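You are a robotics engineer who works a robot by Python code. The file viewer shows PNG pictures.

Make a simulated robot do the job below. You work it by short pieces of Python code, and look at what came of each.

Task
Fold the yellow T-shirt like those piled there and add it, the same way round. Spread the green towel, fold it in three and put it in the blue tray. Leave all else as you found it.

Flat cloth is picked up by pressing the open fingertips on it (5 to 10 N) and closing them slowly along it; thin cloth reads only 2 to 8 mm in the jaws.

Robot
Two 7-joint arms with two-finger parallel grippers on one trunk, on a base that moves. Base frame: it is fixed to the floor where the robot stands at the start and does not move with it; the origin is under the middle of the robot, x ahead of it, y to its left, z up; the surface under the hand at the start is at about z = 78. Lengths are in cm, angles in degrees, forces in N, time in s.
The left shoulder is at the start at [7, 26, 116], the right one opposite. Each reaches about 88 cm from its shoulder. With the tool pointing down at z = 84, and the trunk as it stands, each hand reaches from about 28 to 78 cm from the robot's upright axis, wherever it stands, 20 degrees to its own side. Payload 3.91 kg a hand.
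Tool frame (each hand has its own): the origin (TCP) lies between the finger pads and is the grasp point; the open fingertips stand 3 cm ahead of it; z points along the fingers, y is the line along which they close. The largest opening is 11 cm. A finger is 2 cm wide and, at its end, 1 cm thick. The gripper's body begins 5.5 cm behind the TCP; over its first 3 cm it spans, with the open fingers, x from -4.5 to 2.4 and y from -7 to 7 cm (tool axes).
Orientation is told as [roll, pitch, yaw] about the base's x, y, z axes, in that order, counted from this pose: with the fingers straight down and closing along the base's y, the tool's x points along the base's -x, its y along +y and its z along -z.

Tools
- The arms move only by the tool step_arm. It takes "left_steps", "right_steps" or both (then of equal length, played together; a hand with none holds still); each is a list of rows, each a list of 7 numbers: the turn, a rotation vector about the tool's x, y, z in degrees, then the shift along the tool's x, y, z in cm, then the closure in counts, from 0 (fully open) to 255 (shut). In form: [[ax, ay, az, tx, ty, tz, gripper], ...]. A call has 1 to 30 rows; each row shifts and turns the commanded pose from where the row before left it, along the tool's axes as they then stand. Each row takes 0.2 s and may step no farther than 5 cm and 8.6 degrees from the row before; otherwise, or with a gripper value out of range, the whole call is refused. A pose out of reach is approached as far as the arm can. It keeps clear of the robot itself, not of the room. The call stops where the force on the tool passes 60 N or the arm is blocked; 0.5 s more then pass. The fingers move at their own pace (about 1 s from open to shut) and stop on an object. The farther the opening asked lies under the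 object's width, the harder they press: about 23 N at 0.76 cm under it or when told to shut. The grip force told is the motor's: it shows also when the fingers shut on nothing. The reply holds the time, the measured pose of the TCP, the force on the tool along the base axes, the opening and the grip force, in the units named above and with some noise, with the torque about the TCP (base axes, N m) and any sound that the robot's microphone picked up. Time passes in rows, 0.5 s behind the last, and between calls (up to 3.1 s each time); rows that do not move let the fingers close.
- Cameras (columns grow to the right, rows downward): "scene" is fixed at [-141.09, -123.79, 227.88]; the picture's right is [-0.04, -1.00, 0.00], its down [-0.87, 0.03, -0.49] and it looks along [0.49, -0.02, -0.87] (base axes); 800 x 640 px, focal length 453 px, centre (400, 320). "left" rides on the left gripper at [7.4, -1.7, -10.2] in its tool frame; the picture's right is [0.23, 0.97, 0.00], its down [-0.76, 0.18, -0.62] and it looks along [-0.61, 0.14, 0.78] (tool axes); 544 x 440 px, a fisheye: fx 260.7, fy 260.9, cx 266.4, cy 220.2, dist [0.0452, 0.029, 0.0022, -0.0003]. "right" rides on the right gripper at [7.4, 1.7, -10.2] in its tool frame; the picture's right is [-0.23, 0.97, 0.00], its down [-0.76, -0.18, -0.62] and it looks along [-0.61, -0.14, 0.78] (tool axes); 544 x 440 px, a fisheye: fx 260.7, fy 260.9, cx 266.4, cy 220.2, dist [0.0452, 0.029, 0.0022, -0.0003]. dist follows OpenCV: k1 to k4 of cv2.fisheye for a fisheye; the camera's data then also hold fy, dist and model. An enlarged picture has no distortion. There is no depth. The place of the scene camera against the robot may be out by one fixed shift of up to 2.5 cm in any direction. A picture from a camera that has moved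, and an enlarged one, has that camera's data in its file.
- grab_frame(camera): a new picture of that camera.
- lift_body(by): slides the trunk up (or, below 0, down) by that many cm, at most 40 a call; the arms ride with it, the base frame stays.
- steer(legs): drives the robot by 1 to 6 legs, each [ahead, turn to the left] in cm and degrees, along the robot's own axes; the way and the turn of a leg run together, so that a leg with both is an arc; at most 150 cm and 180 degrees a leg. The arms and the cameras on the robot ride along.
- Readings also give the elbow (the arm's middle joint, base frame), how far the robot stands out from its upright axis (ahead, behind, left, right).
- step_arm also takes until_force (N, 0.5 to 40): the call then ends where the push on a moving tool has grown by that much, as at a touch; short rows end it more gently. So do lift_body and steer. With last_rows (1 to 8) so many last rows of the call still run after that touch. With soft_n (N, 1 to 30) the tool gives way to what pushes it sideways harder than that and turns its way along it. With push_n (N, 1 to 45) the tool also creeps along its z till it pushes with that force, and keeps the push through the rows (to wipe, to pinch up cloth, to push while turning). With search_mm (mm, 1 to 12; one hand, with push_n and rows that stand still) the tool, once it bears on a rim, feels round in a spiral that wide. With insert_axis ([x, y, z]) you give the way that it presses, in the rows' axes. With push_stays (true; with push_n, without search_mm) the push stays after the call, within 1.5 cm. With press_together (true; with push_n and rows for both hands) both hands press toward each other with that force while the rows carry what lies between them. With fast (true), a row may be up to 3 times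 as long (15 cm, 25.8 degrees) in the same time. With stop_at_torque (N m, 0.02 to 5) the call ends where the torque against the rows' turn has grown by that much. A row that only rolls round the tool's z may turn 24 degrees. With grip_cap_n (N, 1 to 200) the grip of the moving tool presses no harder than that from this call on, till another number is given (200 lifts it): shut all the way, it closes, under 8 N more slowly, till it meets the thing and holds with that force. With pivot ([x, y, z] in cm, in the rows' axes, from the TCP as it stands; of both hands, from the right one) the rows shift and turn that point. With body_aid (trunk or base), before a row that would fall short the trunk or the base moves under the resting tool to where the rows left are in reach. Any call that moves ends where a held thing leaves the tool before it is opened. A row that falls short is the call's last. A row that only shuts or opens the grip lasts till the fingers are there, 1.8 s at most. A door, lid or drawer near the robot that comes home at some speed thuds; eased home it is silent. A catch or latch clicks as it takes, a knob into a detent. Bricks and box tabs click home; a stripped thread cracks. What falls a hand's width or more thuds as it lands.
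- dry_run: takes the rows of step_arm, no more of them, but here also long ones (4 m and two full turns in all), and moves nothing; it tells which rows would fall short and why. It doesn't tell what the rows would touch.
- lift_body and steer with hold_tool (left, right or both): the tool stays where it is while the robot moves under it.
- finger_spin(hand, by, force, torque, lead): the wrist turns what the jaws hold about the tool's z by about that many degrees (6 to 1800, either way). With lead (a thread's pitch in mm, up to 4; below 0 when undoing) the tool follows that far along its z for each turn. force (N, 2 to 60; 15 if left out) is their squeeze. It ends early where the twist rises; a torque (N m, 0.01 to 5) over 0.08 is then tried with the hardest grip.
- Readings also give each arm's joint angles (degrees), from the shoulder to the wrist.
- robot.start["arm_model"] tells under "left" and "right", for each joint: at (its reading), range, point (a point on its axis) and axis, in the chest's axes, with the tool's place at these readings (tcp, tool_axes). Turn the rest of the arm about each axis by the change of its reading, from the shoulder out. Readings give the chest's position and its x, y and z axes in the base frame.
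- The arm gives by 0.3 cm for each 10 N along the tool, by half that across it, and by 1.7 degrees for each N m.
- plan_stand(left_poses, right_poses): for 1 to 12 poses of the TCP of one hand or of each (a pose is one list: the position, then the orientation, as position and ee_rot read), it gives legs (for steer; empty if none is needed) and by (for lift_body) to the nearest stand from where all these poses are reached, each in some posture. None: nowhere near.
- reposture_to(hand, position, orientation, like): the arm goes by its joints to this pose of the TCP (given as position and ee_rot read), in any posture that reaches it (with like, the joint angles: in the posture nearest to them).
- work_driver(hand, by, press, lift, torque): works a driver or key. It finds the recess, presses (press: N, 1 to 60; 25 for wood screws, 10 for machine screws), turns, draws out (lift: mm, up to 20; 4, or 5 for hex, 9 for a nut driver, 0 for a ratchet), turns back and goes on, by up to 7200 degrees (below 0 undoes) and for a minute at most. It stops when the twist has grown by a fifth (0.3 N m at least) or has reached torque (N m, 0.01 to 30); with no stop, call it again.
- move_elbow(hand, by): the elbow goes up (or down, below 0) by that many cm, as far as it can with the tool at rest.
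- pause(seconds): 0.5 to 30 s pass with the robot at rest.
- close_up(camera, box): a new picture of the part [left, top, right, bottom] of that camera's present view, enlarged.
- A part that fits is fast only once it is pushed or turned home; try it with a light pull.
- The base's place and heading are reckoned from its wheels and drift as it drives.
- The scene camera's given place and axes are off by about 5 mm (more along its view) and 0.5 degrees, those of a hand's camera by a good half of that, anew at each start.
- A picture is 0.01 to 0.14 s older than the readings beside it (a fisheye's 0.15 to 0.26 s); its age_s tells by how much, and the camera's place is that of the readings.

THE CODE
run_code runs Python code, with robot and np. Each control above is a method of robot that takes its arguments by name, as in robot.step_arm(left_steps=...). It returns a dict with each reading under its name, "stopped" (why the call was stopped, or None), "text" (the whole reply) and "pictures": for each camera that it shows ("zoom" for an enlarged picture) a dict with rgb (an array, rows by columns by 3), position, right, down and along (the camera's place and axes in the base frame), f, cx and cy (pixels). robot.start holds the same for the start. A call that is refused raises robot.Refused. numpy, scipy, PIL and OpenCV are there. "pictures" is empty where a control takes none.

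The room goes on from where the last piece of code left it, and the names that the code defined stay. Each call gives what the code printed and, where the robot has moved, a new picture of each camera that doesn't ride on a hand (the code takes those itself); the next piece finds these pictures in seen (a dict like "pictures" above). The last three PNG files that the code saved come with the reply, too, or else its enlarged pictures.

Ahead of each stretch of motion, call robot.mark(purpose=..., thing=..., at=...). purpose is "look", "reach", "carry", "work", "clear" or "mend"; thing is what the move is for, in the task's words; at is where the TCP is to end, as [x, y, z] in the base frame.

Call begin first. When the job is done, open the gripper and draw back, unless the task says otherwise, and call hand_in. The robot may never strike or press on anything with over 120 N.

Request:
begin()

```text
The code runs in /workdir/runs/start0.
time: 0.0
left_position: [38.18, 6.23, 101.85]
left_ee_rot: [0.2, 0.1, -0.1]
left_wrist_force: [0.0, 0.0, 0.0]
left_ft_torque: [0.0, 0.0, 0.0]
left_grip_width: 11.0
left_finger_force: 0.0
left_joint angles: [140.9, 1.0, -127.8, 125.8, -33.9, 24.4, -150.8]
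left_elbow: [32.3, 24.2, 144.3]
right_position: [51.9, -36.02, 96.52]
right_ee_rot: [0.0, 0.1, 0.0]
right_wrist_force: [0.0, 0.0, 0.0]
right_ft_torque: [0.0, 0.0, 0.0]
right_grip_width: 11.0
right_finger_force: 0.1
right_joint angles: [118.6, 43.7, -123.4, 102.8, -73.1, 17.0, 145.6]
right_elbow: [33.4, -50.3, 128.5]
trunk travel left (down, up): [-67.0, 27.0]
robot x, y, heading: [0.03, 0.15, 0.1]
stands out: [57.0, 28.0, 33.0, 58.0]
chest position: [0.02, -0.02, 116.03]
chest axes: [[1.0, 0.0, -0.0002], [0.0, 1.0, 0.0001], [0.0002, -0.0001, 1.0]]
at 0 s; pictures: scene
```

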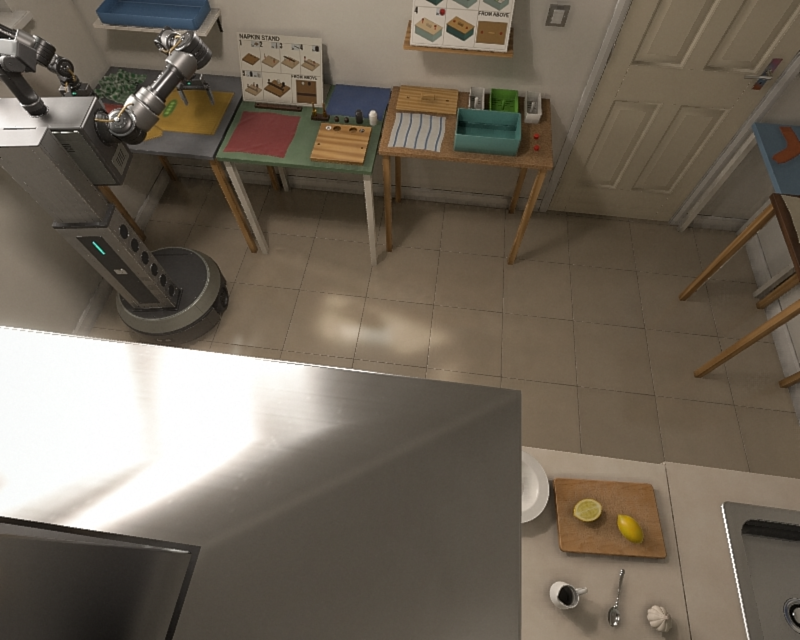

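```python
from PIL import Image
import json
def save(p,name):
    Image.fromarray(p['rgb']).save(name)
z=robot.close_up(camera='scene',box=[40,0,280,192])
save(z['pictures']['zoom'],'z.png')
L=robot.grab_frame(camera='left');R=robot.grab_frame(camera='right')
save(L['pictures']['left'],'l.png');save(R['pictures']['right'],'r.png')
for k,v in L['pictures']['left'].items():
    if k!='rgb':print(k,v)
print(robot.start.keys())
print(robot.start['arm_model'])
```

```text
position [ 30.85   4.52 112.09]
right [-0.2272  0.9739  0.0043]
down [0.7635 0.1753 0.6216]
along [ 0.6045  0.1444 -0.7833]
f 260.7
cx 266.4
cy 220.2
fy 260.9
dist [ 0.0452  0.029   0.0022 -0.0003]
model fisheye
age_s 0.229
dict_keys(['stopped', 'text', 'time', 'left_position', 'left_ee_rot', 'left_wrist_force', 'left_ft_torque', 'left_grip_width', 'left_finger_force', 'left_joint angles', 'left_elbow', 'right_position', 'right_ee_rot', 'right_wrist_force', 'right_ft_torque', 'right_grip_width', 'right_finger_force', 'right_joint angles', 'right_elbow', 'trunk travel left (down, up)', 'robot x, y, heading', 'stands out', 'chest position', 'chest axes', 'pictures', 'arm_model'])
{'left': {'at': [140.94, 1.02, -127.82, 125.75, -33.86, 24.38, -150.76], 'range': [[-66.0, 170.0], [-23.0, 147.0], [-147.0, 147.0], [2.0, 144.0], [-84.0, 84.0], [-115.0, 115.0], [-172.0, 172.0]], 'point': [[6.98, 18.8, 0.01], [6.98, 26.03, 0.0], [14.13, 26.24, 8.82], [32.32, 24.26, 28.22], [35.38, 7.75, 11.9], [38.16, 6.21, 4.83], [38.16, 6.22, -0.67]], 'axis': [[0.0, -1.0, 0.0001], [-0.7766, 0.0001, 0.63], [-0.6299, -0.0179, -0.7765], [0.6066, 0.6129, -0.5063], [-0.7946, 0.447, -0.4109], [0.4895, 0.872, 0.0021], [0.0008, -0.0029, 1.0]], 'slides': [False, False, False, False, False, False, False], 'tcp': [38.15, 6.26, -14.17], 'tool_axes':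 [[-1.0, 0.0011, 0.0008], [0.0011, 1.0, 0.0029], [-0.0008, 0.0029, -1.0]]}, 'right': {'at': [118.61, 43.66, -123.37, 102.77, -73.11, 17.02, 145.65], 'range': [[-66.0, 170.0], [-23.0, 147.0], [-147.0, 147.0], [2.0, 144.0], [-84.0, 84.0], [-115.0, 115.0], [-172.0, 172.0]], 'point': [[6.98, -18.76, 0.01], [6.98, -26.0, 0.01], [14.19, -33.83, 3.95], [33.4, -50.25, 12.49], [50.0, -34.71, 6.93], [51.87, -35.99, -0.48], [51.87, -35.99, -5.98]], 'axis': [[0.0, -1.0, 0.0001], [0.4789, -0.0001, -0.8779], [0.635, -0.6904, 0.3466], [-0.0666, 0.398, 0.915], [0.7895, -0.5397, 0.2923], [0.5645, 0.8255, -0.0004], [-0.0006, -0.0001, -1.0]], 'slides': [False, False, False, False, False, False, False], 'tcp': [51.86, -35.99, -19.48], 'tool_axes': [[-1.0, 0.0002, 0.0006], [0.0002, 1.0, -0.0001], [-0.0006, -0.0001, -1.0]]}}
at 0 s; pictures: z.png, l.png, r.png
```

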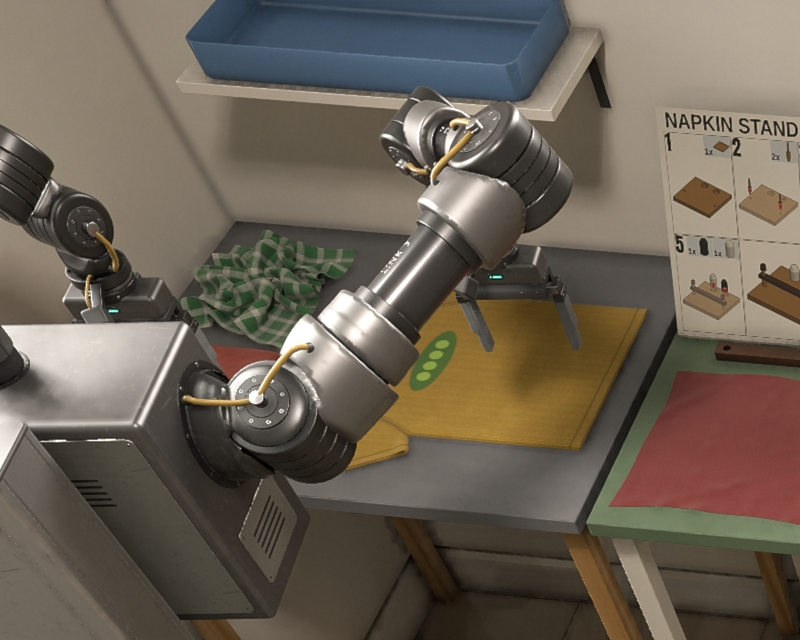

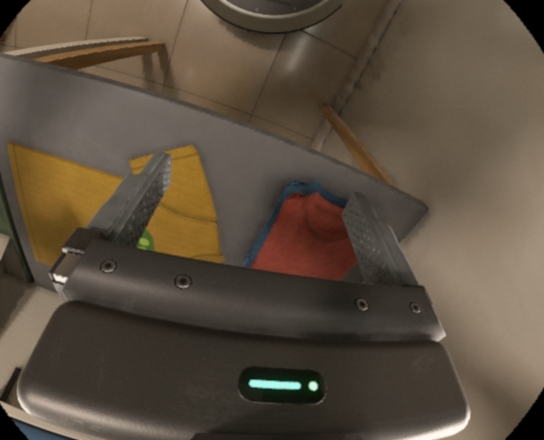

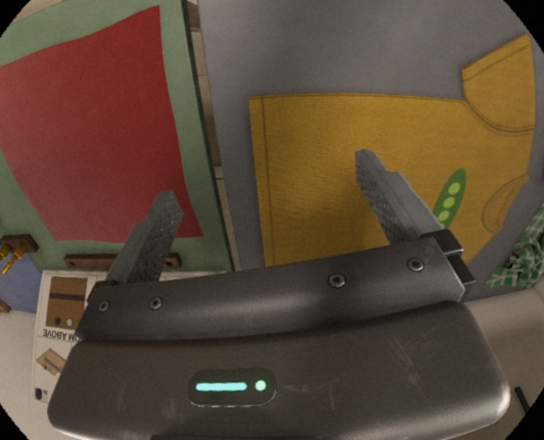

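```python
import cv2
from scipy.spatial.transform import Rotation as Rot
def proj(p,P):
    P=np.asarray(P,float); d=P-np.array(p['position'])
    x=d@np.array(p['right']);y=d@np.array(p['down']);z=d@np.array(p['along'])
    if p.get('model')=='fisheye':
        r=np.hypot(x,y)+1e-9; th=np.arctan2(r,z);k=p['dist']
        td=th*(1+k[0]*th**2+k[1]*th**4+k[2]*th**6+k[3]*th**8)
        u=p['cx']+p['f']*td*x/r; v=p['cy']+p['fy']*td*y/r
        bad=th>1.45
    else:
        u=p['cx']+p['f']*x/z; v=p['cy']+p['f']*y/z; bad=z<=0
    u=np.where(bad,-1e4,u);v=np.where(bad,-1e4,v)
    return np.stack([u,v],-1)
def ray(p,u,v):
    if p.get('model')=='fisheye':
        a=(u-p['cx'])/p['f'];b=(v-p['cy'])/p['fy'];td=np.hypot(a,b)+1e-12;k=p['dist'];th=td
        for _ in range(30):
            f=th*(1+k[0]*th**2+k[1]*th**4+k[2]*th**6+k[3]*th**8)-td
            df=1+3*k[0]*th**2+5*k[1]*th**4+7*k[2]*th**6+9*k[3]*th**8
            th-=f/df
        d=np.array([np.sin(th)*a/td,np.sin(th)*b/td,np.cos(th)])
    else:
        d=np.array([(u-p['cx'])/p['f'],(v-p['cy'])/p['f'],1.])
    w=d[0]*np.array(p['right'])+d[1]*np.array(p['down'])+d[2]*np.array(p['along'])
    return np.array(p['position'],float),w/np.linalg.norm(w)
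def hit(p,u,v,z=78):
    o,w=ray(p,u,v);return o+w*(z-o[2])/w[2]
def tri(obs):
    A=np.zeros((3,3));b=np.zeros(3);rs=[]
    for p,u,v in obs:
        o,w=ray(p,u,v);M=np.eye(3)-np.outer(w,w);A+=M;b+=M@o;rs.append((o,M))
    X=np.linalg.solve(A,b)
    return X,[round(float(np.linalg.norm(M@(X-o))),2) for o,M in rs]
def ortho(p,name=None,x0=20,x1=100,y0=-60,y1=60,z=78,s=8,grid=10,gain=1.0):
    # picture: up = +x, left = +y
    H=int((x1-x0)*s);W=int((y1-y0)*s)
    X,Y=np.meshgrid(x1-(np.arange(H)+.5)/s,y1-(np.arange(W)+.5)/s,indexing='ij')
    uv=proj(p,np.stack([X,Y,np.full_like(X,z)],-1)).astype(np.float32)
    im=cv2.remap(p['rgb'],uv[...,0],uv[...,1],cv2.INTER_CUBIC)
    im=np.clip(im.astype(float)*gain,0,255).astype(np.uint8)
    if grid:
        ov=im.copy()
        for x in range(int(np.ceil(x0/grid)*grid),int(x1)+1,grid):
            r=int((x1-x)*s);cv2.line(ov,(0,r),(W,r),(255,255,255),1)
        for y in range(int(np.ceil(y0/grid)*grid),int(y1)+1,grid):
            c=int((y1-y)*s);cv2.line(ov,(c,0),(c,H),(255,255,255),1)
        im=cv2.addWeighted(im,.7,ov,.3,0)
        for x in range(int(np.ceil(x0/grid)*grid),int(x1)+1,grid):
            cv2.putText(im,str(x),(2,int((x1-x)*s)-2),0,.4,(0,255,255),1)
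        for y in range(int(np.ceil(y0/grid)*grid),int(y1)+1,grid):
            cv2.putText(im,str(y),(int((y1-y)*s)+2,12),0,.4,(0,255,255),1)
    if name: Image.fromarray(im).save(name)
    return im
pl0=L['pictures']['left'];pr0=R['pictures']['right'];ps0=z['pictures']['zoom']
ortho(pl0,'a.png',gain=1.4);ortho(pr0,'b.png',gain=1.4);ortho(ps0,'c.png',gain=1.4)
```

```text
at 0 s; pictures: a.png, b.png, c.png
```

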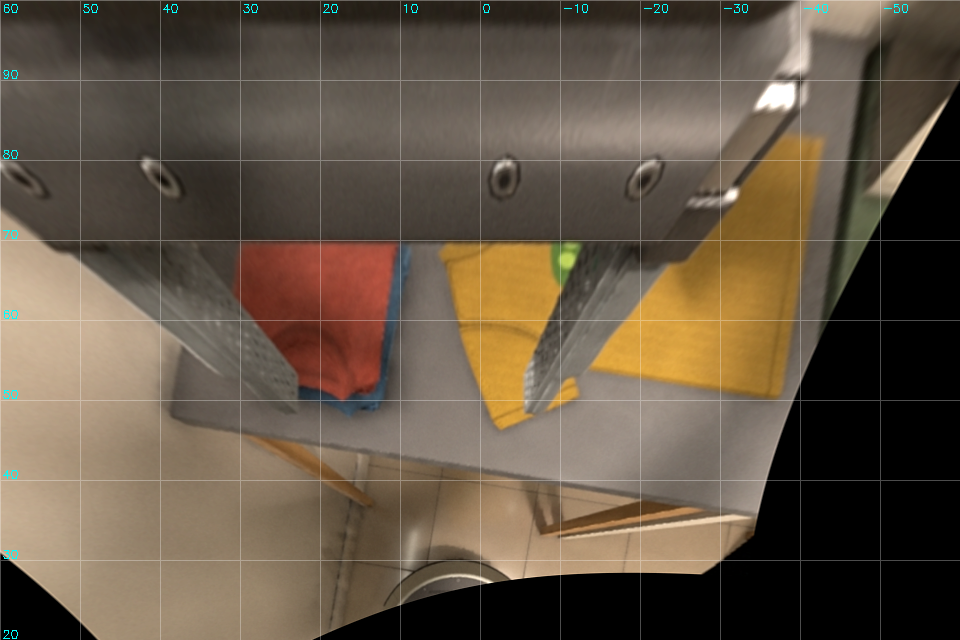

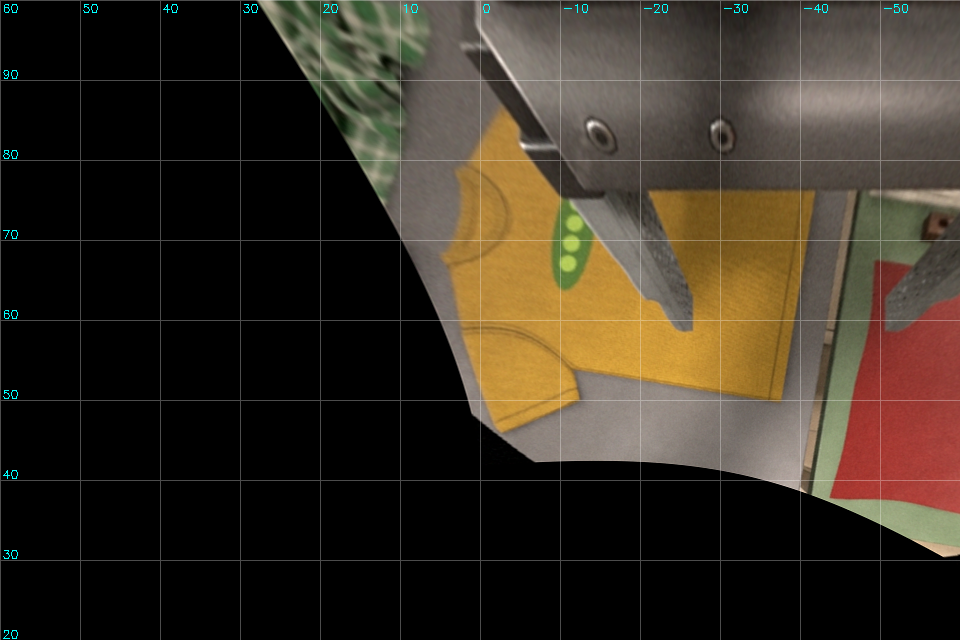

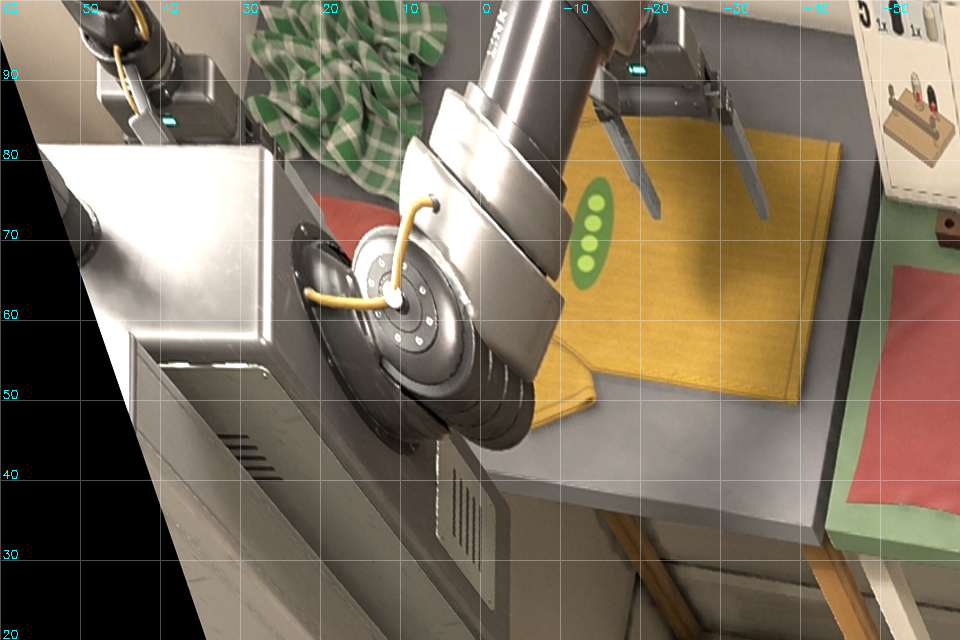

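```python
a=robot.close_up(camera='left',box=[235,160,385,290]);save(a['pictures']['zoom'],'a.png');zl_pile=a['pictures']['zoom']
b=robot.close_up(camera='right',box=[400,20,544,300]);save(b['pictures']['zoom'],'b.png')
c=robot.close_up(camera='scene',box=[80,50,200,146]);save(c['pictures']['zoom'],'c.png')
print(zl_pile['rgb'].shape,{k:v for k,v in zl_pile.items() if k!='rgb'})
```

```text
(544, 544, 3) {'position': array([ 30.85,   4.52, 112.09]), 'right': array([-0.2272,  0.9739,  0.0043]), 'down': array([0.7635, 0.1753, 0.6216]), 'along': array([ 0.6045,  0.1444, -0.7833]), 'f': 881.3, 'cx': 108.7, 'cy': 253.5, 'age_s': 0.229}
at 0 s; pictures: a.png, b.png, c.png
```

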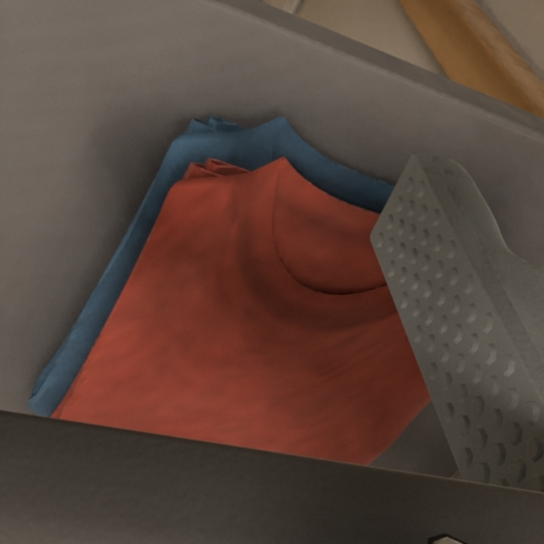

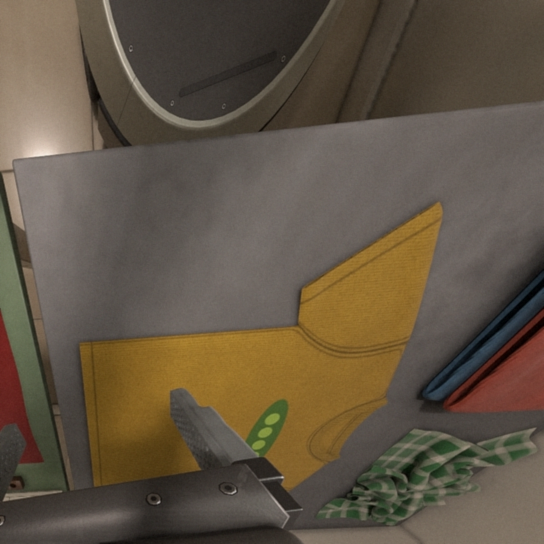

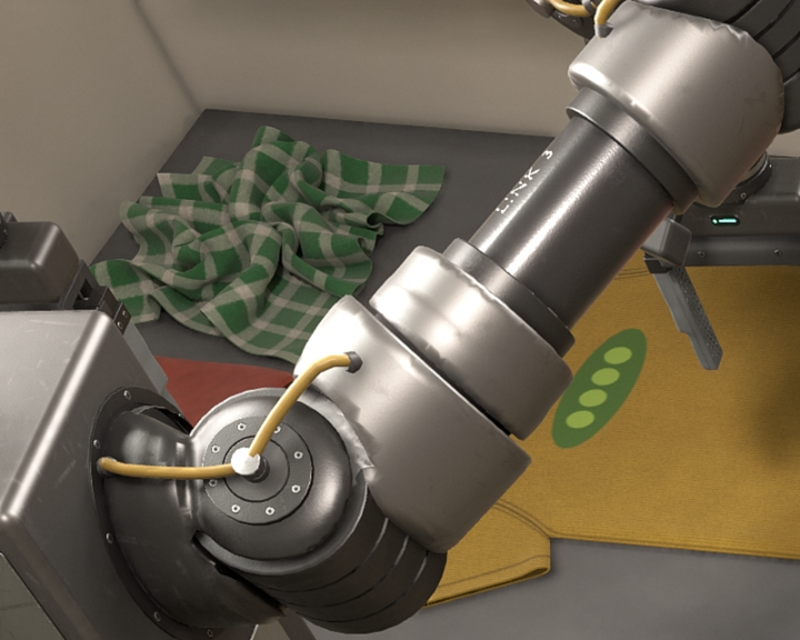

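```python
b=robot.close_up(camera='right',box=[470,160,544,250]);save(b['pictures']['zoom'],'a.png');zr_neck=b['pictures']['zoom']
ortho(zr_neck,'b.png',x0=55,x1=95,y0=-20,y1=20,s=20,gain=1.6,grid=5)
c=robot.close_up(camera='left',box=[100,130,260,280]);save(c['pictures']['zoom'],'c.png')
```

```text
at 0 s; pictures: a.png, b.png, c.png
```

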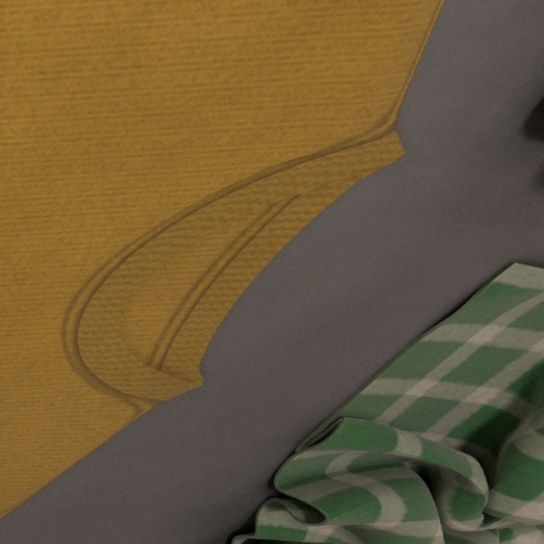

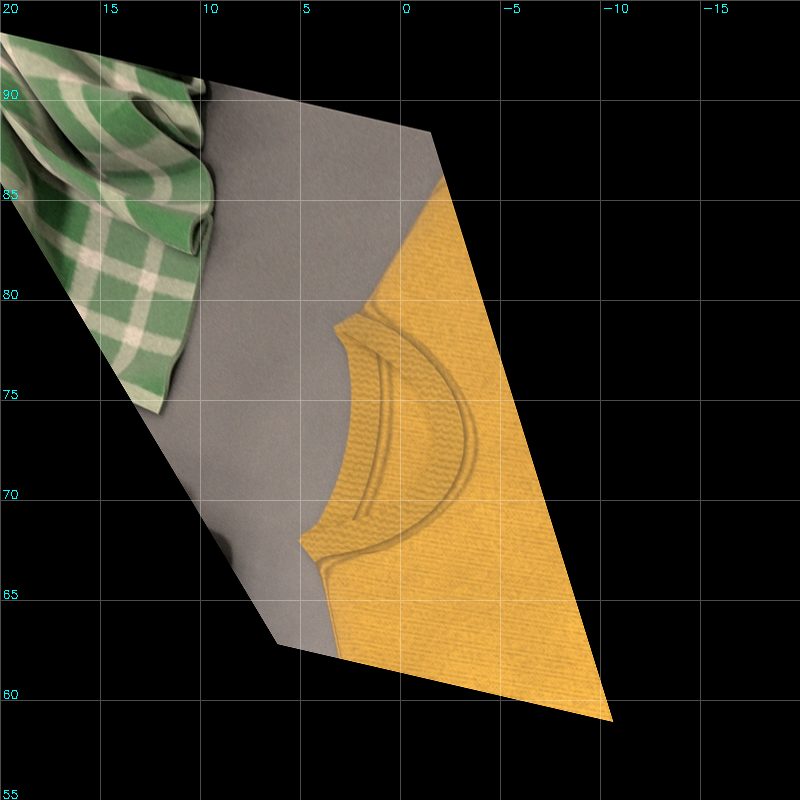

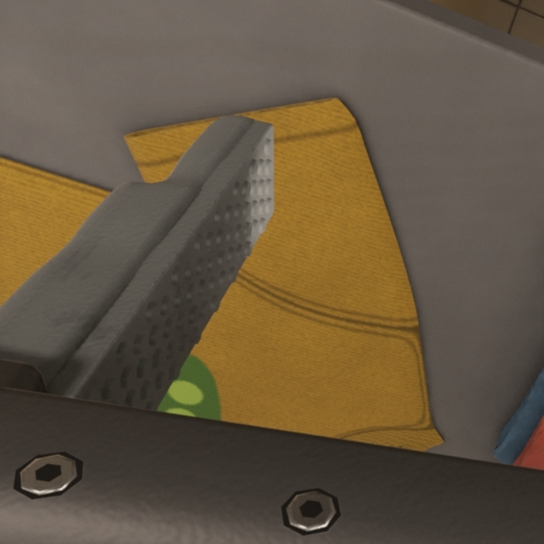

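```python
a=robot.close_up(camera='scene',box=[80,0,240,128]);zs1=a['pictures']['zoom'];save(zs1,'a.png')
a=robot.close_up(camera='scene',box=[60,130,420,418]);zs2=a['pictures']['zoom'];save(zs2,'b.png')
a=robot.close_up(camera='left',box=[0,280,160,440]);zl2=a['pictures']['zoom'];save(zl2,'c.png')
print({k:v for k,v in zs1.items() if k!='rgb'})
```

```text
{'position': array([-141.09, -123.79,  227.88]), 'right': array([-0.0379, -0.9993,  0.    ]), 'down': array([-0.8732,  0.0331, -0.4863]), 'along': array([ 0.4859, -0.0184, -0.8738]), 'f': 2265.8, 'cx': 1600.0, 'cy': 1600.0, 'age_s': 0.031}
at 0 s; pictures: a.png, b.png, c.png
```

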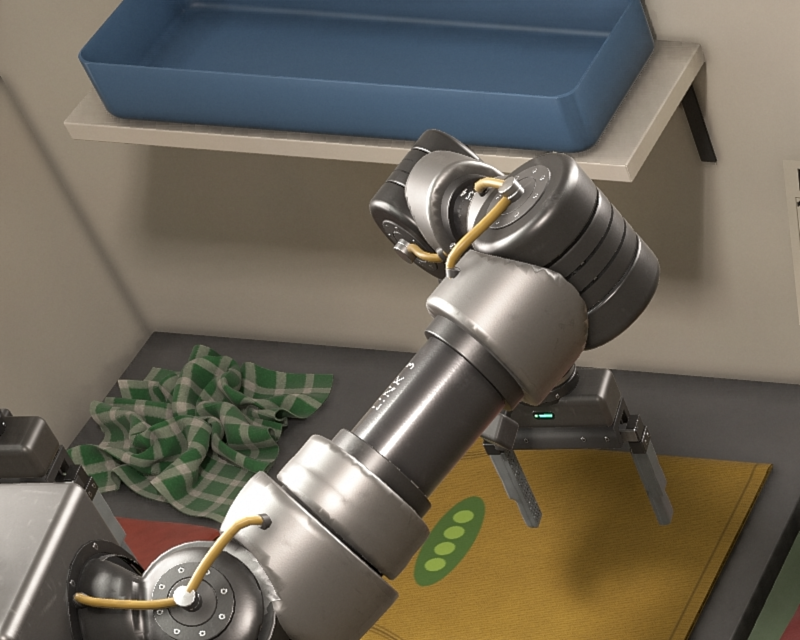

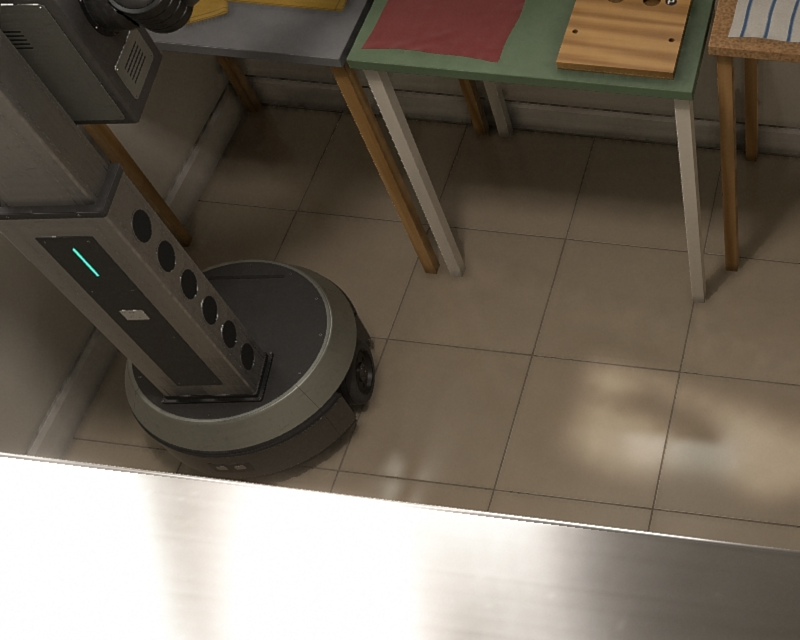

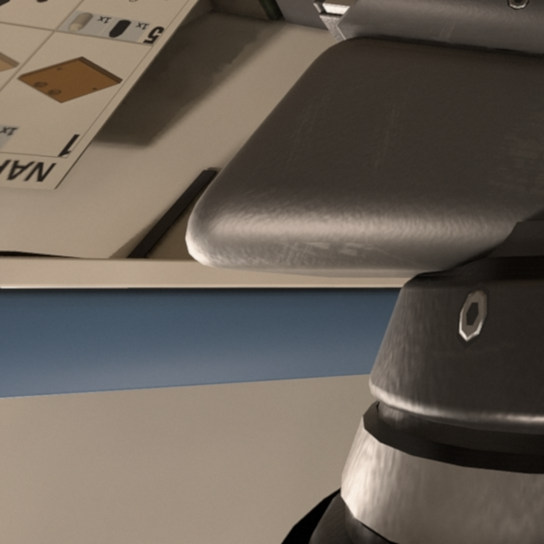

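```python
np.set_printoptions(precision=2,suppress=True)
TH=np.radians(-9.3)
U=np.array([np.cos(TH),np.sin(TH),0]);V=np.array([-np.sin(TH),np.cos(TH),0]);Z=np.array([0,0,1.])
def T(P): P=np.asarray(P,float);return np.stack([P@U,P@V,P[...,2]],-1)
def B(q): q=np.asarray(q,float);return q[...,0:1]*U+q[...,1:2]*V+q[...,2:3]*Z
SOFF=np.array([0.6,2.2,0])
def fix(p):
    q=dict(p);q['position']=np.array(p['position'])+SOFF;return q
def hitu(p,u,v,uu):
    o,w=ray(p,u,v);return o+w*(uu-o@U)/(w@U)
s1=fix(zs1);s2=fix(zs2)
print('table back-left',T(hit(s1,153,332)),'back',T(hit(s1,790,384)))
print('floor wall',T(hit(s2,600,138,0)),T(hit(s2,248,108,0)),T(hit(s2,195,200,0)),T(hit(s2,70,440,0)))
print('legs',T(hit(s2,430,272,0)),T(hit(s2,186,246,0)),'table fr',T(hit(s2,338,57)))
for uv in [(5,258),(5,288),(380,289),(5,398),(360,375),(213,170)]:
    o,w=ray(zl2,*uv);print(uv,[T(hitu(zl2,*uv,uu)) for uu in (80,90,108)])
for uu in (106,108,110):
    P=hitu(s1,700,44,uu);print(uu,T(P),T(hit(s1,627,167,P[2])),T(hit(s1,65,123,P[2])),'tray bottom',T(hit(s1,590,152,P[2])),T(hit(s1,110,116,P[2])),T(hit(s1,654,45,P[2])))
```

```text
table back-left [102.34  45.32  78.  ] back [101.97 -26.94  78.  ]
floor wall [100.06 -67.11   0.  ] [98.92 44.89  0.  ] [60.79 46.6   0.  ] [-20.17  46.87   0.  ]
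legs [ 43.6  -29.68   0.  ] [43.96 42.4   0.  ] table fr [ 41.21 -32.84  78.  ]
(5, 258) [array([ 80.  , -21.99, 110.28]), array([ 90.  , -28.25, 109.92]), array([108.  , -39.5 , 109.27])]
(5, 288) [array([ 80.  , -20.27, 111.77]), array([ 90.  , -26.18, 111.7 ]), array([108.  , -36.82, 111.59])]
(380, 289) [array([ 80.  ,   5.45, 111.9 ]), array([ 90.  ,   4.66, 111.86]), array([108.  ,   3.23, 111.79])]
(5, 398) [array([ 80.  , -14.82, 116.47]), array([ 90.  , -19.65, 117.35]), array([108.  , -28.33, 118.92])]
(360, 375) [array([ 80.  ,   6.53, 116.52]), array([ 90.  ,   5.96, 117.4 ]), array([108.  ,   4.91, 118.98])]
(213, 170) [array([ 80.  , -14.15, 104.24]), array([ 90.  , -18.84, 102.68]), array([108.  , -27.28,  99.87])]
106 [106.   -26.99 109.8 ] [ 84.86 -26.95 109.8 ] [ 85.36  27.66 109.8 ] tray bottom [ 86.81 -22.74 109.8 ] [ 87.01  24.   109.8 ] [105.28 -22.64 109.8 ]
108 [108.   -25.96 108.75] [ 86.67 -25.92 108.75] [ 87.18  29.17 108.75] tray bottom [ 88.64 -21.67 108.75] [ 88.84  25.48 108.75] [107.27 -21.58 108.75]
110 [110.   -24.93 107.7 ] [ 88.49 -24.89 107.7 ] [ 89.    30.69 107.7 ] tray bottom [ 90.46 -20.6  107.7 ] [ 90.67  26.96 107.7 ] [109.26 -20.51 107.7 ]
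at 0 s; pictures: none, as the robot has not moved
```

```python
a=robot.close_up(camera='right',box=[500,60,544,200]);zr3=a['pictures']['zoom'];save(zr3,'a.png')
a=robot.close_up(camera='left',box=[240,170,370,285]);zl3=a['pictures']['zoom'];save(zl3,'b.png')
def orthoT(p,name=None,u0=35,u1=105,v0=-40,v1=50,z=78,s=10,grid=10,gain=1.3):
    H=int((u1-u0)*s);W=int((v1-v0)*s)
    A,C=np.meshgrid(u1-(np.arange(H)+.5)/s,v1-(np.arange(W)+.5)/s,indexing='ij')
    uv=proj(p,B(np.stack([A,C,np.full_like(A,z)],-1))).astype(np.float32)
    im=cv2.remap(p['rgb'],uv[...,0],uv[...,1],cv2.INTER_CUBIC)
    im=np.clip(im.astype(float)*gain,0,255).astype(np.uint8)
    if grid:
        ov=im.copy()
        xs=range(int(np.ceil(u0/grid)*grid),int(u1)+1,grid);ys=range(int(np.ceil(v0/grid)*grid),int(v1)+1,grid)
        for x in xs: r=int((u1-x)*s);cv2.line(ov,(0,r),(W,r),(255,255,255),1)
        for y in ys: c=int((v1-y)*s);cv2.line(ov,(c,0),(c,H),(255,255,255),1)
        im=cv2.addWeighted(im,.75,ov,.25,0)
        for x in xs: cv2.putText(im,str(x),(2,int((u1-x)*s)-2),0,.4,(0,255,255),1)
        for y in ys: cv2.putText(im,str(y),(int((v1-y)*s)+2,12),0,.4,(0,255,255),1)
    if name: Image.fromarray(im).save(name)
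    return im
orthoT(zl3,'c.png',40,75,15,50,z=81,s=22,grid=5,gain=1.8)
```

```text
at 0 s; pictures: a.png, b.png, c.png
```

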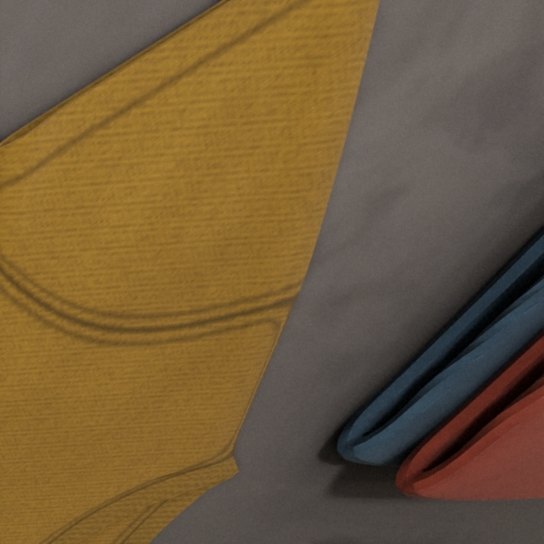

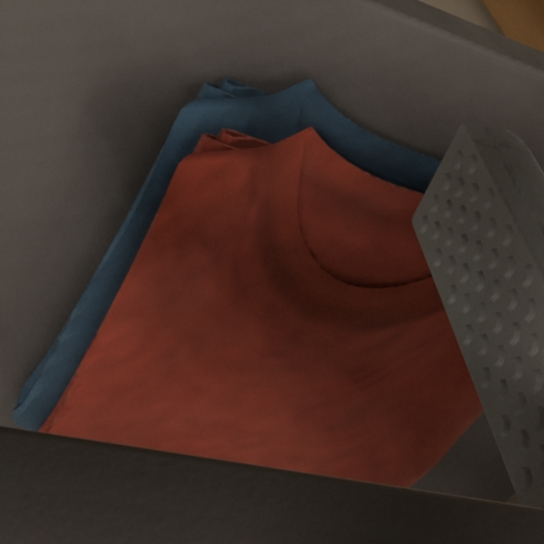

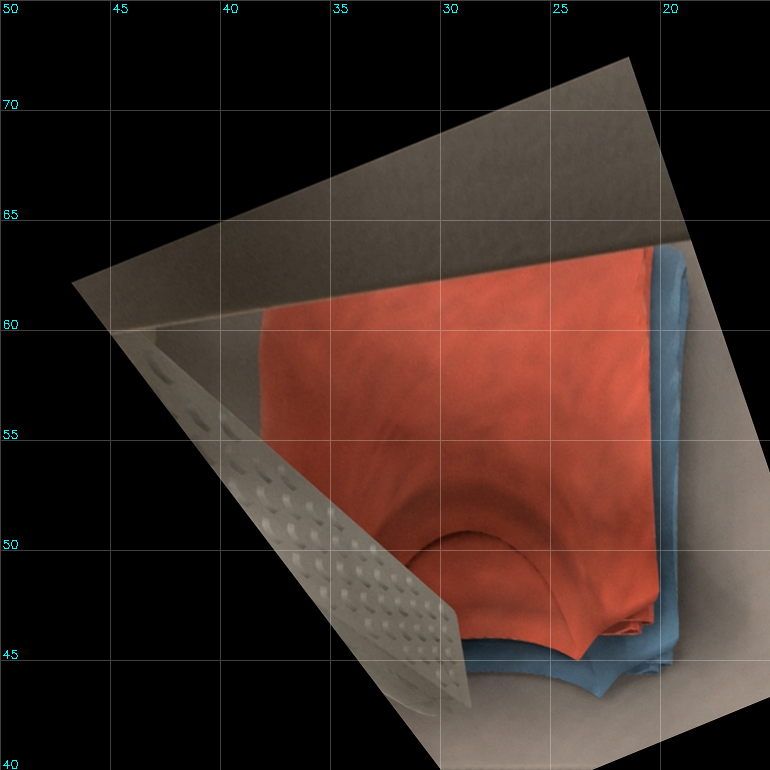

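```python
X,e=tri([(zl3,18,420),(zr3,345,452)]);print('blue far right',T(X),e)
for zz in (80,81,82,83):
    print(zz,'red far-right',T(hit(zr3,402,488,zz)),'red edge',T(hit(zr3,540,498,zz)),'scene far edge',T(hit(s1,120,518,zz)),T(hit(s1,215,526,zz)),'left cam edge',T(hit(zl3,48,430,zz)),T(hit(zl3,415,485,zz)))
A_=orthoT(pr0,'a.png',40,100,-35,25,s=14,grid=5,gain=1.4)
A_=orthoT(pl0,'b.png',40,100,-35,25,s=14,grid=5,gain=1.4)
d=robot.dry_run(left_steps=[[0,0,0,-10,0,10,0]],right_steps=[[0,0,0,-10,0,5,0]])
print(d)
```

```text
blue far right [65.35 19.76 78.8 ] [0.32, 0.32]
80 red far-right [66.56 21.89 80.  ] red edge [67.61 29.38 80.  ] scene far edge [68.97 32.55 80.  ] [68.96 22.43 80.  ] left cam edge [64.63 21.06 80.  ] [61.63 39.12 80.  ]
81 red far-right [65.92 20.08 81.  ] red edge [66.93 27.28 81.  ] scene far edge [67.7  31.37 81.  ] [67.69 21.32 81.  ] left cam edge [63.54 20.7  81.  ] [60.64 38.2  81.  ]
82 red far-right [65.28 18.26 82.  ] red edge [66.26 25.19 82.  ] scene far edge [66.43 30.18 82.  ] [66.42 20.2  82.  ] left cam edge [62.46 20.33 82.  ] [59.64 37.27 82.  ]
83 red far-right [64.64 16.45 83.  ] red edge [65.58 23.1  83.  ] scene far edge [65.16 29.   83.  ] [65.15 19.08 83.  ] left cam edge [61.37 19.97 83.  ] [58.65 36.35 83.  ]
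{'stopped': None, 'text': 'every row is in reach', 'every row is in reach': '', 'pictures': {}}
at 0 s; pictures: scene, a.png, b.png
```

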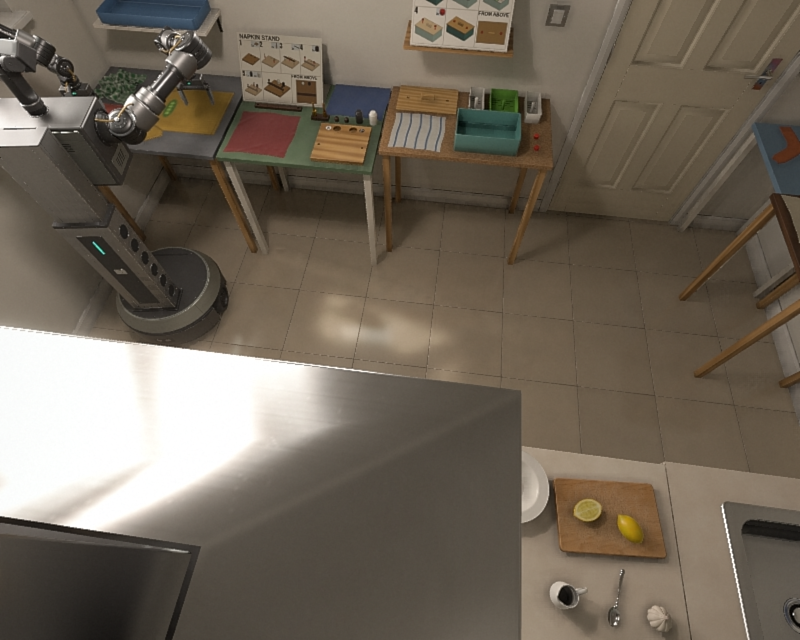

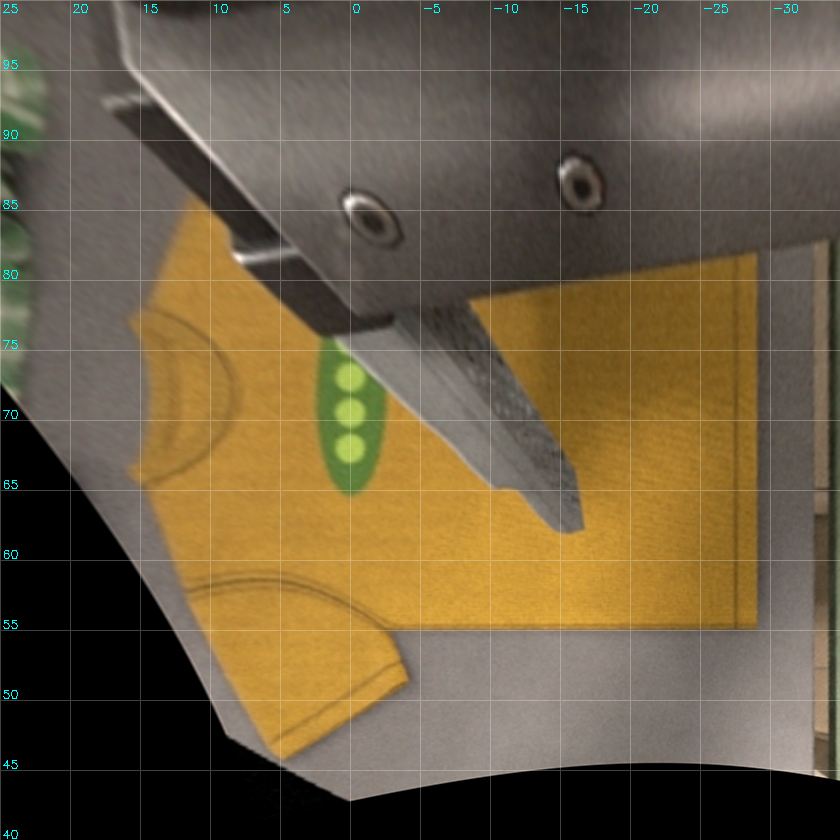

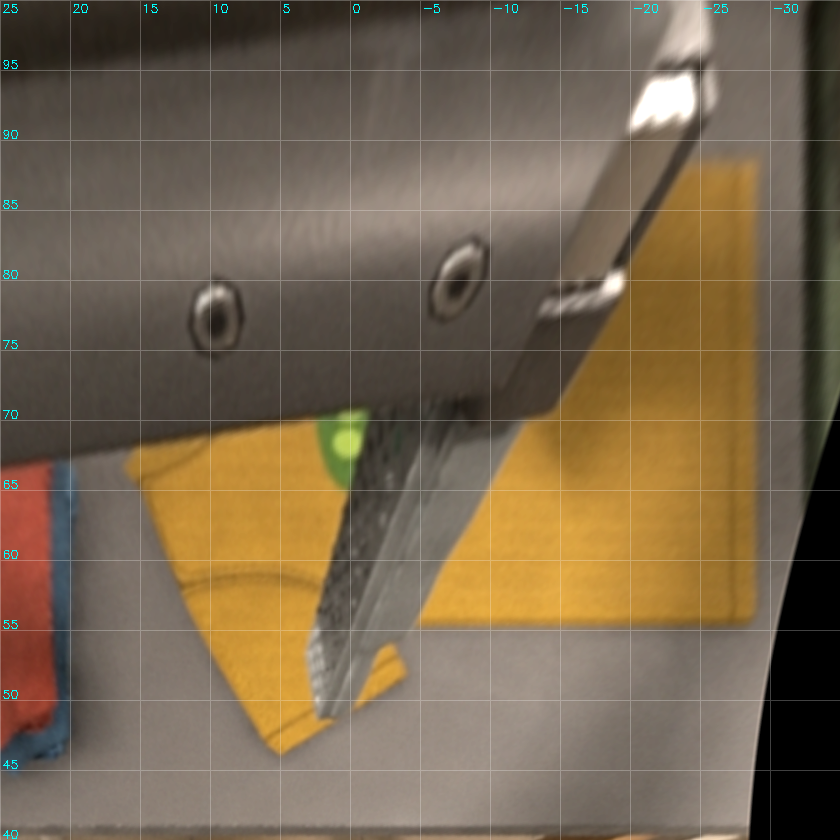

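```python
R0=np.diag([-1.,1,-1])
def Rrpy(e): return Rot.from_euler('xyz',e,degrees=True).as_matrix()@R0
def rpy(Rm): return Rot.from_matrix(Rm@R0).as_euler('xyz',degrees=True)
def rz(a): return Rot.from_euler('z',a,degrees=True).as_matrix()
def RT(yaw=0,fwd=0,left=0):
    # yaw in the table frame; fwd: fingers lean toward +u; left: fingers lean toward +v
    return Rot.from_rotvec(-V*np.radians(fwd)).as_matrix()@Rot.from_rotvec(U*np.radians(left)).as_matrix()@rz(yaw+np.degrees(TH))@R0
AM=robot.start['arm_model']
def fk(h,q):
    m=AM[h];Rm=np.eye(3);t=np.zeros(3);pts=[];axs=[]
    for i in range(7):
        p=np.array(m['point'][i]);a=np.array(m['axis'][i]);a=a/np.linalg.norm(a)
        pts.append(Rm@p+t);axs.append(Rm@a)
        Ri=Rot.from_rotvec(a*np.radians(q[i]-m['at'][i])).as_matrix()
        t=Rm@(p-Ri@p)+t;Rm=Rm@Ri
    return Rm@np.array(m['tcp'])+t,Rm@np.array(m['tool_axes']).T,np.array(pts),np.array(axs)
from scipy.optimize import least_squares
def ik(h,P,Rm,chest,Rc,q0,w=0.02,elb=None):
    Pc=Rc.T@(P-chest);Rr=Rc.T@Rm;lo,hi=np.array(AM[h]['range']).T
    def f(q):
        p,R_,pts,_=fk(h,q)
        r=[p-Pc,Rot.from_matrix(R_@Rr.T).as_rotvec()*40,w*0.1*(q-q0)]
        if elb is not None: r.append([0.2*((Rc@pts[3]+chest)[2]-elb)])
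        return np.concatenate(r)
    s=least_squares(f,np.clip(q0,lo+.1,hi-.1),bounds=(lo,hi))
    p,R_,pts,_=fk(h,s.x)
    return s.x,np.linalg.norm(s.fun[:6]),(pts@Rc.T+chest)
ST=dict(robot.start)
def show(r):
    for h in ('left','right'):
        print(h,'T',T(np.array(r[h+'_position'])),'rot',r[h+'_ee_rot'],'F',r[h+'_wrist_force'],'w',r[h+'_grip_width'],r[h+'_finger_force'],'elbT',T(np.array(r[h+'_elbow'])),'q',r[h+'_joint angles'])
    print('t',r['time'],'stopped',r['stopped'],'base',r['robot x, y, heading'],'chest',r['chest position'],[ (k,v) for k,v in r.items() if k not in robot.start and k!='pictures'])
chest=B([10,-2,116]);Rc=rz(-9.3)
for h,pts_ in [('left',[([62.8,12.4,81],RT(90)),([42,12.4,118],RT(90)),([77,12.4,81],RT(90)),([60,-27,81],RT(180)),([60,-27,81],RT(0)),([60,-7,81],RT(180)),([45,36.5,105],RT(90)),([65,36.5,86],RT(90)),([65,36.5,86],RT(0))]),
               ('right',[([62.8,-27.8,81],RT(90)),([42,-27.8,118],RT(90)),([77,-27.8,81],RT(90)),([75,-27,81],RT(180)),([75,14,81],RT(180)),([45,22,105],RT(90)),([65,22,86],RT(90)),([65,22,86],RT(0))])]:
    q=np.array(AM[h]['at'])
    for P,Rm in pts_:
        q0=q.copy();q0[6]=0
        q,e,pp=ik(h,B(P),Rm,chest,Rc,q0)
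        print(h,P,np.round(rpy(Rm)),np.round(q),round(e,2),'elb',T(pp[3]))
```

```text
left [62.8, 12.4, 81] [ 0.  0. 81.] [ 109.    4. -147.   97.  -33.   13.  -90.] 0.0 elb [ 53.65  25.1  125.77]
left [42, 12.4, 118] [ 0.  0. 81.] [ 166.   20. -124.  131.  -38.   51.  -66.] 0.0 elb [ 27.61  34.55 150.9 ]
left [77, 12.4, 81] [ 0.  0. 81.] [  97.   -3. -147.   51.  -43.   38. -112.] 0.0 elb [ 54.72  20.32 117.73]
left [60, -27, 81] [  0.   0. 171.] [ 80. -23. -92.  54. -79.  -9. -14.] 9.68 elb [ 50.03   6.39 109.88]
left [60, -27, 81] [ 0.  0. -9.] [ 80. -23. -92.  54. -79. -10. 166.] 9.68 elb [ 50.03   6.39 109.87]
left [60, -7, 81] [  0.   0. 171.] [ 82.  -9. -95.  70. -84.  -6. -12.] 0.0 elb [ 53.49  15.23 110.46]
left [45, 36.5, 105] [ 0.  0. 81.] [ 143.   61. -121.  138.  -84.   28. -109.] 0.0 elb [ 30.48  55.96 131.48]
left [65, 36.5, 86] [ 0.  0. 81.] [ 114.   36. -146.   93.  -47.   17. -126.] 0.0 elb [ 47.06  44.66 126.53]
left [65, 36.5, 86] [ 0.  0. -9.] [ 105.   42. -126.   91.  -64.   11.  138.] 0.0 elb [ 46.18  47.53 122.05]
right [62.8, -27.8, 81] [ 0.  0. 81.] [  94.   32. -116.   97.  -66.    1.   65.] 0.0 elb [ 50.68 -45.45 117.26]
right [42, -27.8, 118] [ 0.  0. 81.] [148.  43. -97. 136. -82.  53.  94.] 0.0 elb [ 32.98 -51.51 141.18]
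right [77, -27.8, 81] [ 0.  0. 81.] [  92.   12. -126.   47.  -63.   24.   41.] 0.0 elb [ 54.55 -33.49 115.28]
right [75, -27, 81] [  0.   0. 171.] [  97.   14. -135.   62.  -53.   25.  -36.] 0.0 elb [ 54.27 -34.74 118.35]
right [75, 14, 81] [  0.   0. 171.] [  91.  -23. -126.   41.  -57.   26.  -17.] 9.31 elb [ 50.87 -10.91 114.96]
right [45, 22, 105] [ 0.  0. 81.] [127. -23. -97.  87. -63.  34. 118.] 6.52 elb [ 43.93 -10.37 136.13]
right [65, 22, 86] [ 0.  0. 81.] [ 89. -23. -97.  51. -77.   2.  75.] 10.05 elb [ 50.6  -10.37 115.01]
right [65, 22, 86] [ 0.  0. -9.] [ 89. -23. -97.  51. -77.   2. 165.] 10.05 elb [ 50.6  -10.37 115.  ]
at 0 s; pictures: none, as the robot has not moved
```

```python
def ikbest(h,P,Rm,chest,Rc):
    best=None
    for q0 in ([100,10,-130,80,-50,15,0],[70,20,-90,80,-75,-10,0],[40,10,-40,80,-60,-60,0],[30,10,0,80,0,-80,0]):
        q,e,pp=ik(h,P,Rm,chest,Rc,np.array(q0,float),w=0.002)
        if best is None or e<best[1]-0.05: best=(q,e,pp)
        if e<0.05:break
    return best
for cz in (100,116,130):
    print('chest z',cz)
    for x in (35,45,55,65,75):
        s=''
        for y in range(40,-35,-5):
            q,e,pp=ikbest('left',np.array([x,y,81.]),Rrpy([0,0,120]),np.array([0,0,cz]),np.eye(3))
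            s+=' %4s'%('ok' if e<0.1 else '%.0f'%e)
        print(x,s)
    print('  ',''.join(' %4d'%y for y in range(40,-35,-5)))
```

```text
chest z 100
35    ok   ok    0    0   ok   ok   ok   ok   ok   ok   ok   ok    4    8   12
45    ok   ok   ok   ok   ok   ok   ok   ok   ok   ok   ok    0    4    8   12
55    ok   ok   ok   ok   ok   ok   ok   ok   ok   ok   ok    3    7   11   15
65    ok   ok   ok   ok   ok   ok   ok   ok   ok    1    5    8   11   15   18
75     0   ok   ok   ok   ok   ok    1    2    3    5    8   12   16   20   23
      40   35   30   25   20   15   10    5    0   -5  -10  -15  -20  -25  -30
chest z 116
35    ok   ok   ok   ok   ok   ok   ok   ok   ok   ok   ok    1    5    8   12
45    ok   ok   ok   ok   ok   ok   ok   ok   ok   ok   ok    1    5    9   13
55    ok   ok   ok   ok   ok   ok   ok   ok   ok   ok    0    4    7   11   15
65    ok   ok   ok   ok   ok   ok   ok   ok   ok   ok    4    9   12   15   19
75     2    1    1    1    1    2    2    4    5    7    9   12   16   20   24
      40   35   30   25   20   15   10    5    0   -5  -10  -15  -20  -25  -30
chest z 130
35    ok   ok   ok   ok   ok   ok   ok   ok   ok   ok   ok   ok    2    7   11
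45    ok   ok   ok   ok   ok   ok   ok   ok   ok   ok   ok    2    5    9   13
55    ok   ok   ok   ok   ok   ok   ok   ok   ok   ok    0    4    8   12   16
65    ok   ok   ok   ok   ok   ok   ok   ok    1    3    6    9   12   16   20
75     6    5    5    5    5    6    6    8    9   11   13   15   18   21   25
      40   35   30   25   20   15   10    5    0   -5  -10  -15  -20  -25  -30
at 0 s; pictures: none, as the robot has not moved
```

```python
def stand(u,v,hd,cz=116): return B([u,v,cz]),rz(hd+np.degrees(TH))
def elbrange(h,P,Rm,st):
    out=[]
    q=np.array([110,10,-130,90,-50,15,0.])
    for ez in (170,140,130,120,110,100):
        lo,hi=np.array(AM[h]['range']).T
        q,e,pp=ik(h,B(P),Rm,st[0],st[1],q,w=0.001,elb=ez)
        q,e,pp=ik(h,B(P),Rm,st[0],st[1],q,w=0.01)
        if e<0.1: out.append((tuple(np.round(T(pp[3])).astype(int)),tuple(np.round(q).astype(int))))
    return out
for st in [(10,0,20),(10,0,30),(10,-8,28),(12,-12,32)]:
    print('stand',st)
    for P in ([42,36.5,110],[55,36.5,97],[65,36.5,86]):
        o=elbrange('left',P,RT(90),stand(*st));print('  L',P,[str(np.array(x[0])) for x in o[:3]],np.array(o[0][1]) if o else None)
        o=elbrange('right',[P[0],22,P[2]],RT(90),stand(*st));print('  R',[str(np.array(x[0])) for x in o[:2]],np.array(o[0][1]) if o else None)
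```

```text
stand (10, 0, 20)
  L [42, 36.5, 110] ['[ 20  44 148]', '[ 23  52 140]', '[ 25  54 136]'] [ 156   20 -147  124  -38   37 -110]
  R ['[ 33  -2 147]', '[ 47  -2 140]'] [ 159  -22 -135  101    0   49  159]
  L [55, 36.5, 97] ['[ 35  42 137]', '[ 35  42 137]', '[ 35  49 130]'] [ 129   11 -147  101  -37   29 -115]
  R ['[ 45   2 138]', '[ 45   2 138]'] [ 133  -22 -147   90  -13   39  140]
  L [65, 36.5, 86] ['[ 43  39 125]', '[ 43  39 125]', '[ 43  39 125]'] [ 107    1 -147   69  -39   34 -125]
  R ['[ 53   2 125]', '[ 53   2 125]'] [ 108  -18 -147   66  -34   38  115]
stand (10, 0, 30)
  L [42, 36.5, 110] ['[ 19  39 148]', '[ 21  49 140]', '[ 23  52 136]'] [ 152    8 -147  115  -28   41 -112]
  R ['[ 35  -1 149]', '[ 52  -1 140]'] [ 161  -17 -140  110    0   45  162]
  L [55, 36.5, 97] ['[ 33  39 136]', '[ 33  39 136]', '[ 33  45 130]'] [ 126   -3 -147   89  -31   37 -116]
  R ['[ 49   3 139]', '[ 49   3 139]'] [ 134  -11 -147  101  -20   32  140]
  L [65, 36.5, 86] ['[ 40  35 120]', '[ 40  35 120]', '[ 40  35 120]'] [ 100  -14 -147   47  -45   45 -134]
  R ['[ 58   3 127]', '[ 58   3 127]'] [ 111   -5 -147   81  -33   29  120]
stand (10, -8, 28)
  L [42, 36.5, 110] ['[ 18  38 146]', '[ 18  44 140]', '[ 20  46 136]'] [ 148   19 -147  110  -43   41 -128]
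  R ['[ 37  -4 145]', '[ 45  -3 140]'] [ 151  -23 -134   90  -11   54  159]
  L [55, 36.5, 97] ['[ 32  36 135]', '[ 32  36 135]', '[ 32  40 130]'] [ 123    7 -147   85  -40   37 -130]
  R ['[ 47   0 135]', '[ 47   0 135]'] [ 128  -21 -147   81  -19   44  141]
  L [65, 36.5, 86] ['[ 40  30 118]', '[ 40  30 118]', '[ 40  30 118]'] [  97   -7 -147   38  -51   47 -149]
  R ['[ 53   0 122]', '[ 53   0 122]'] [ 104  -18 -147   55  -40   43  114]
stand (12, -12, 32)
  L [42, 36.5, 110] ['[ 17  35 145]', '[ 17  40 140]', '[ 18  43 136]'] [ 146   19 -147  106  -46   42 -136]
  R ['[ 40  -5 143]', '[ 45  -4 140]'] [ 146  -23 -129   85  -23   55  156]
  L [55, 36.5, 97] ['[ 31  34 134]', '[ 31  34 134]', '[ 31  37 130]'] [ 122    6 -147   80  -41   39 -137]
  R ['[ 48  -1 135]', '[ 48  -1 135]'] [ 127  -22 -147   78  -20   45  144]
  L [65, 36.5, 86] [] None
  R ['[ 54   0 121]', '[ 54   0 121]'] [ 103  -18 -147   53  -40   43  117]
at 0 s; pictures: none, as the robot has not moved
```

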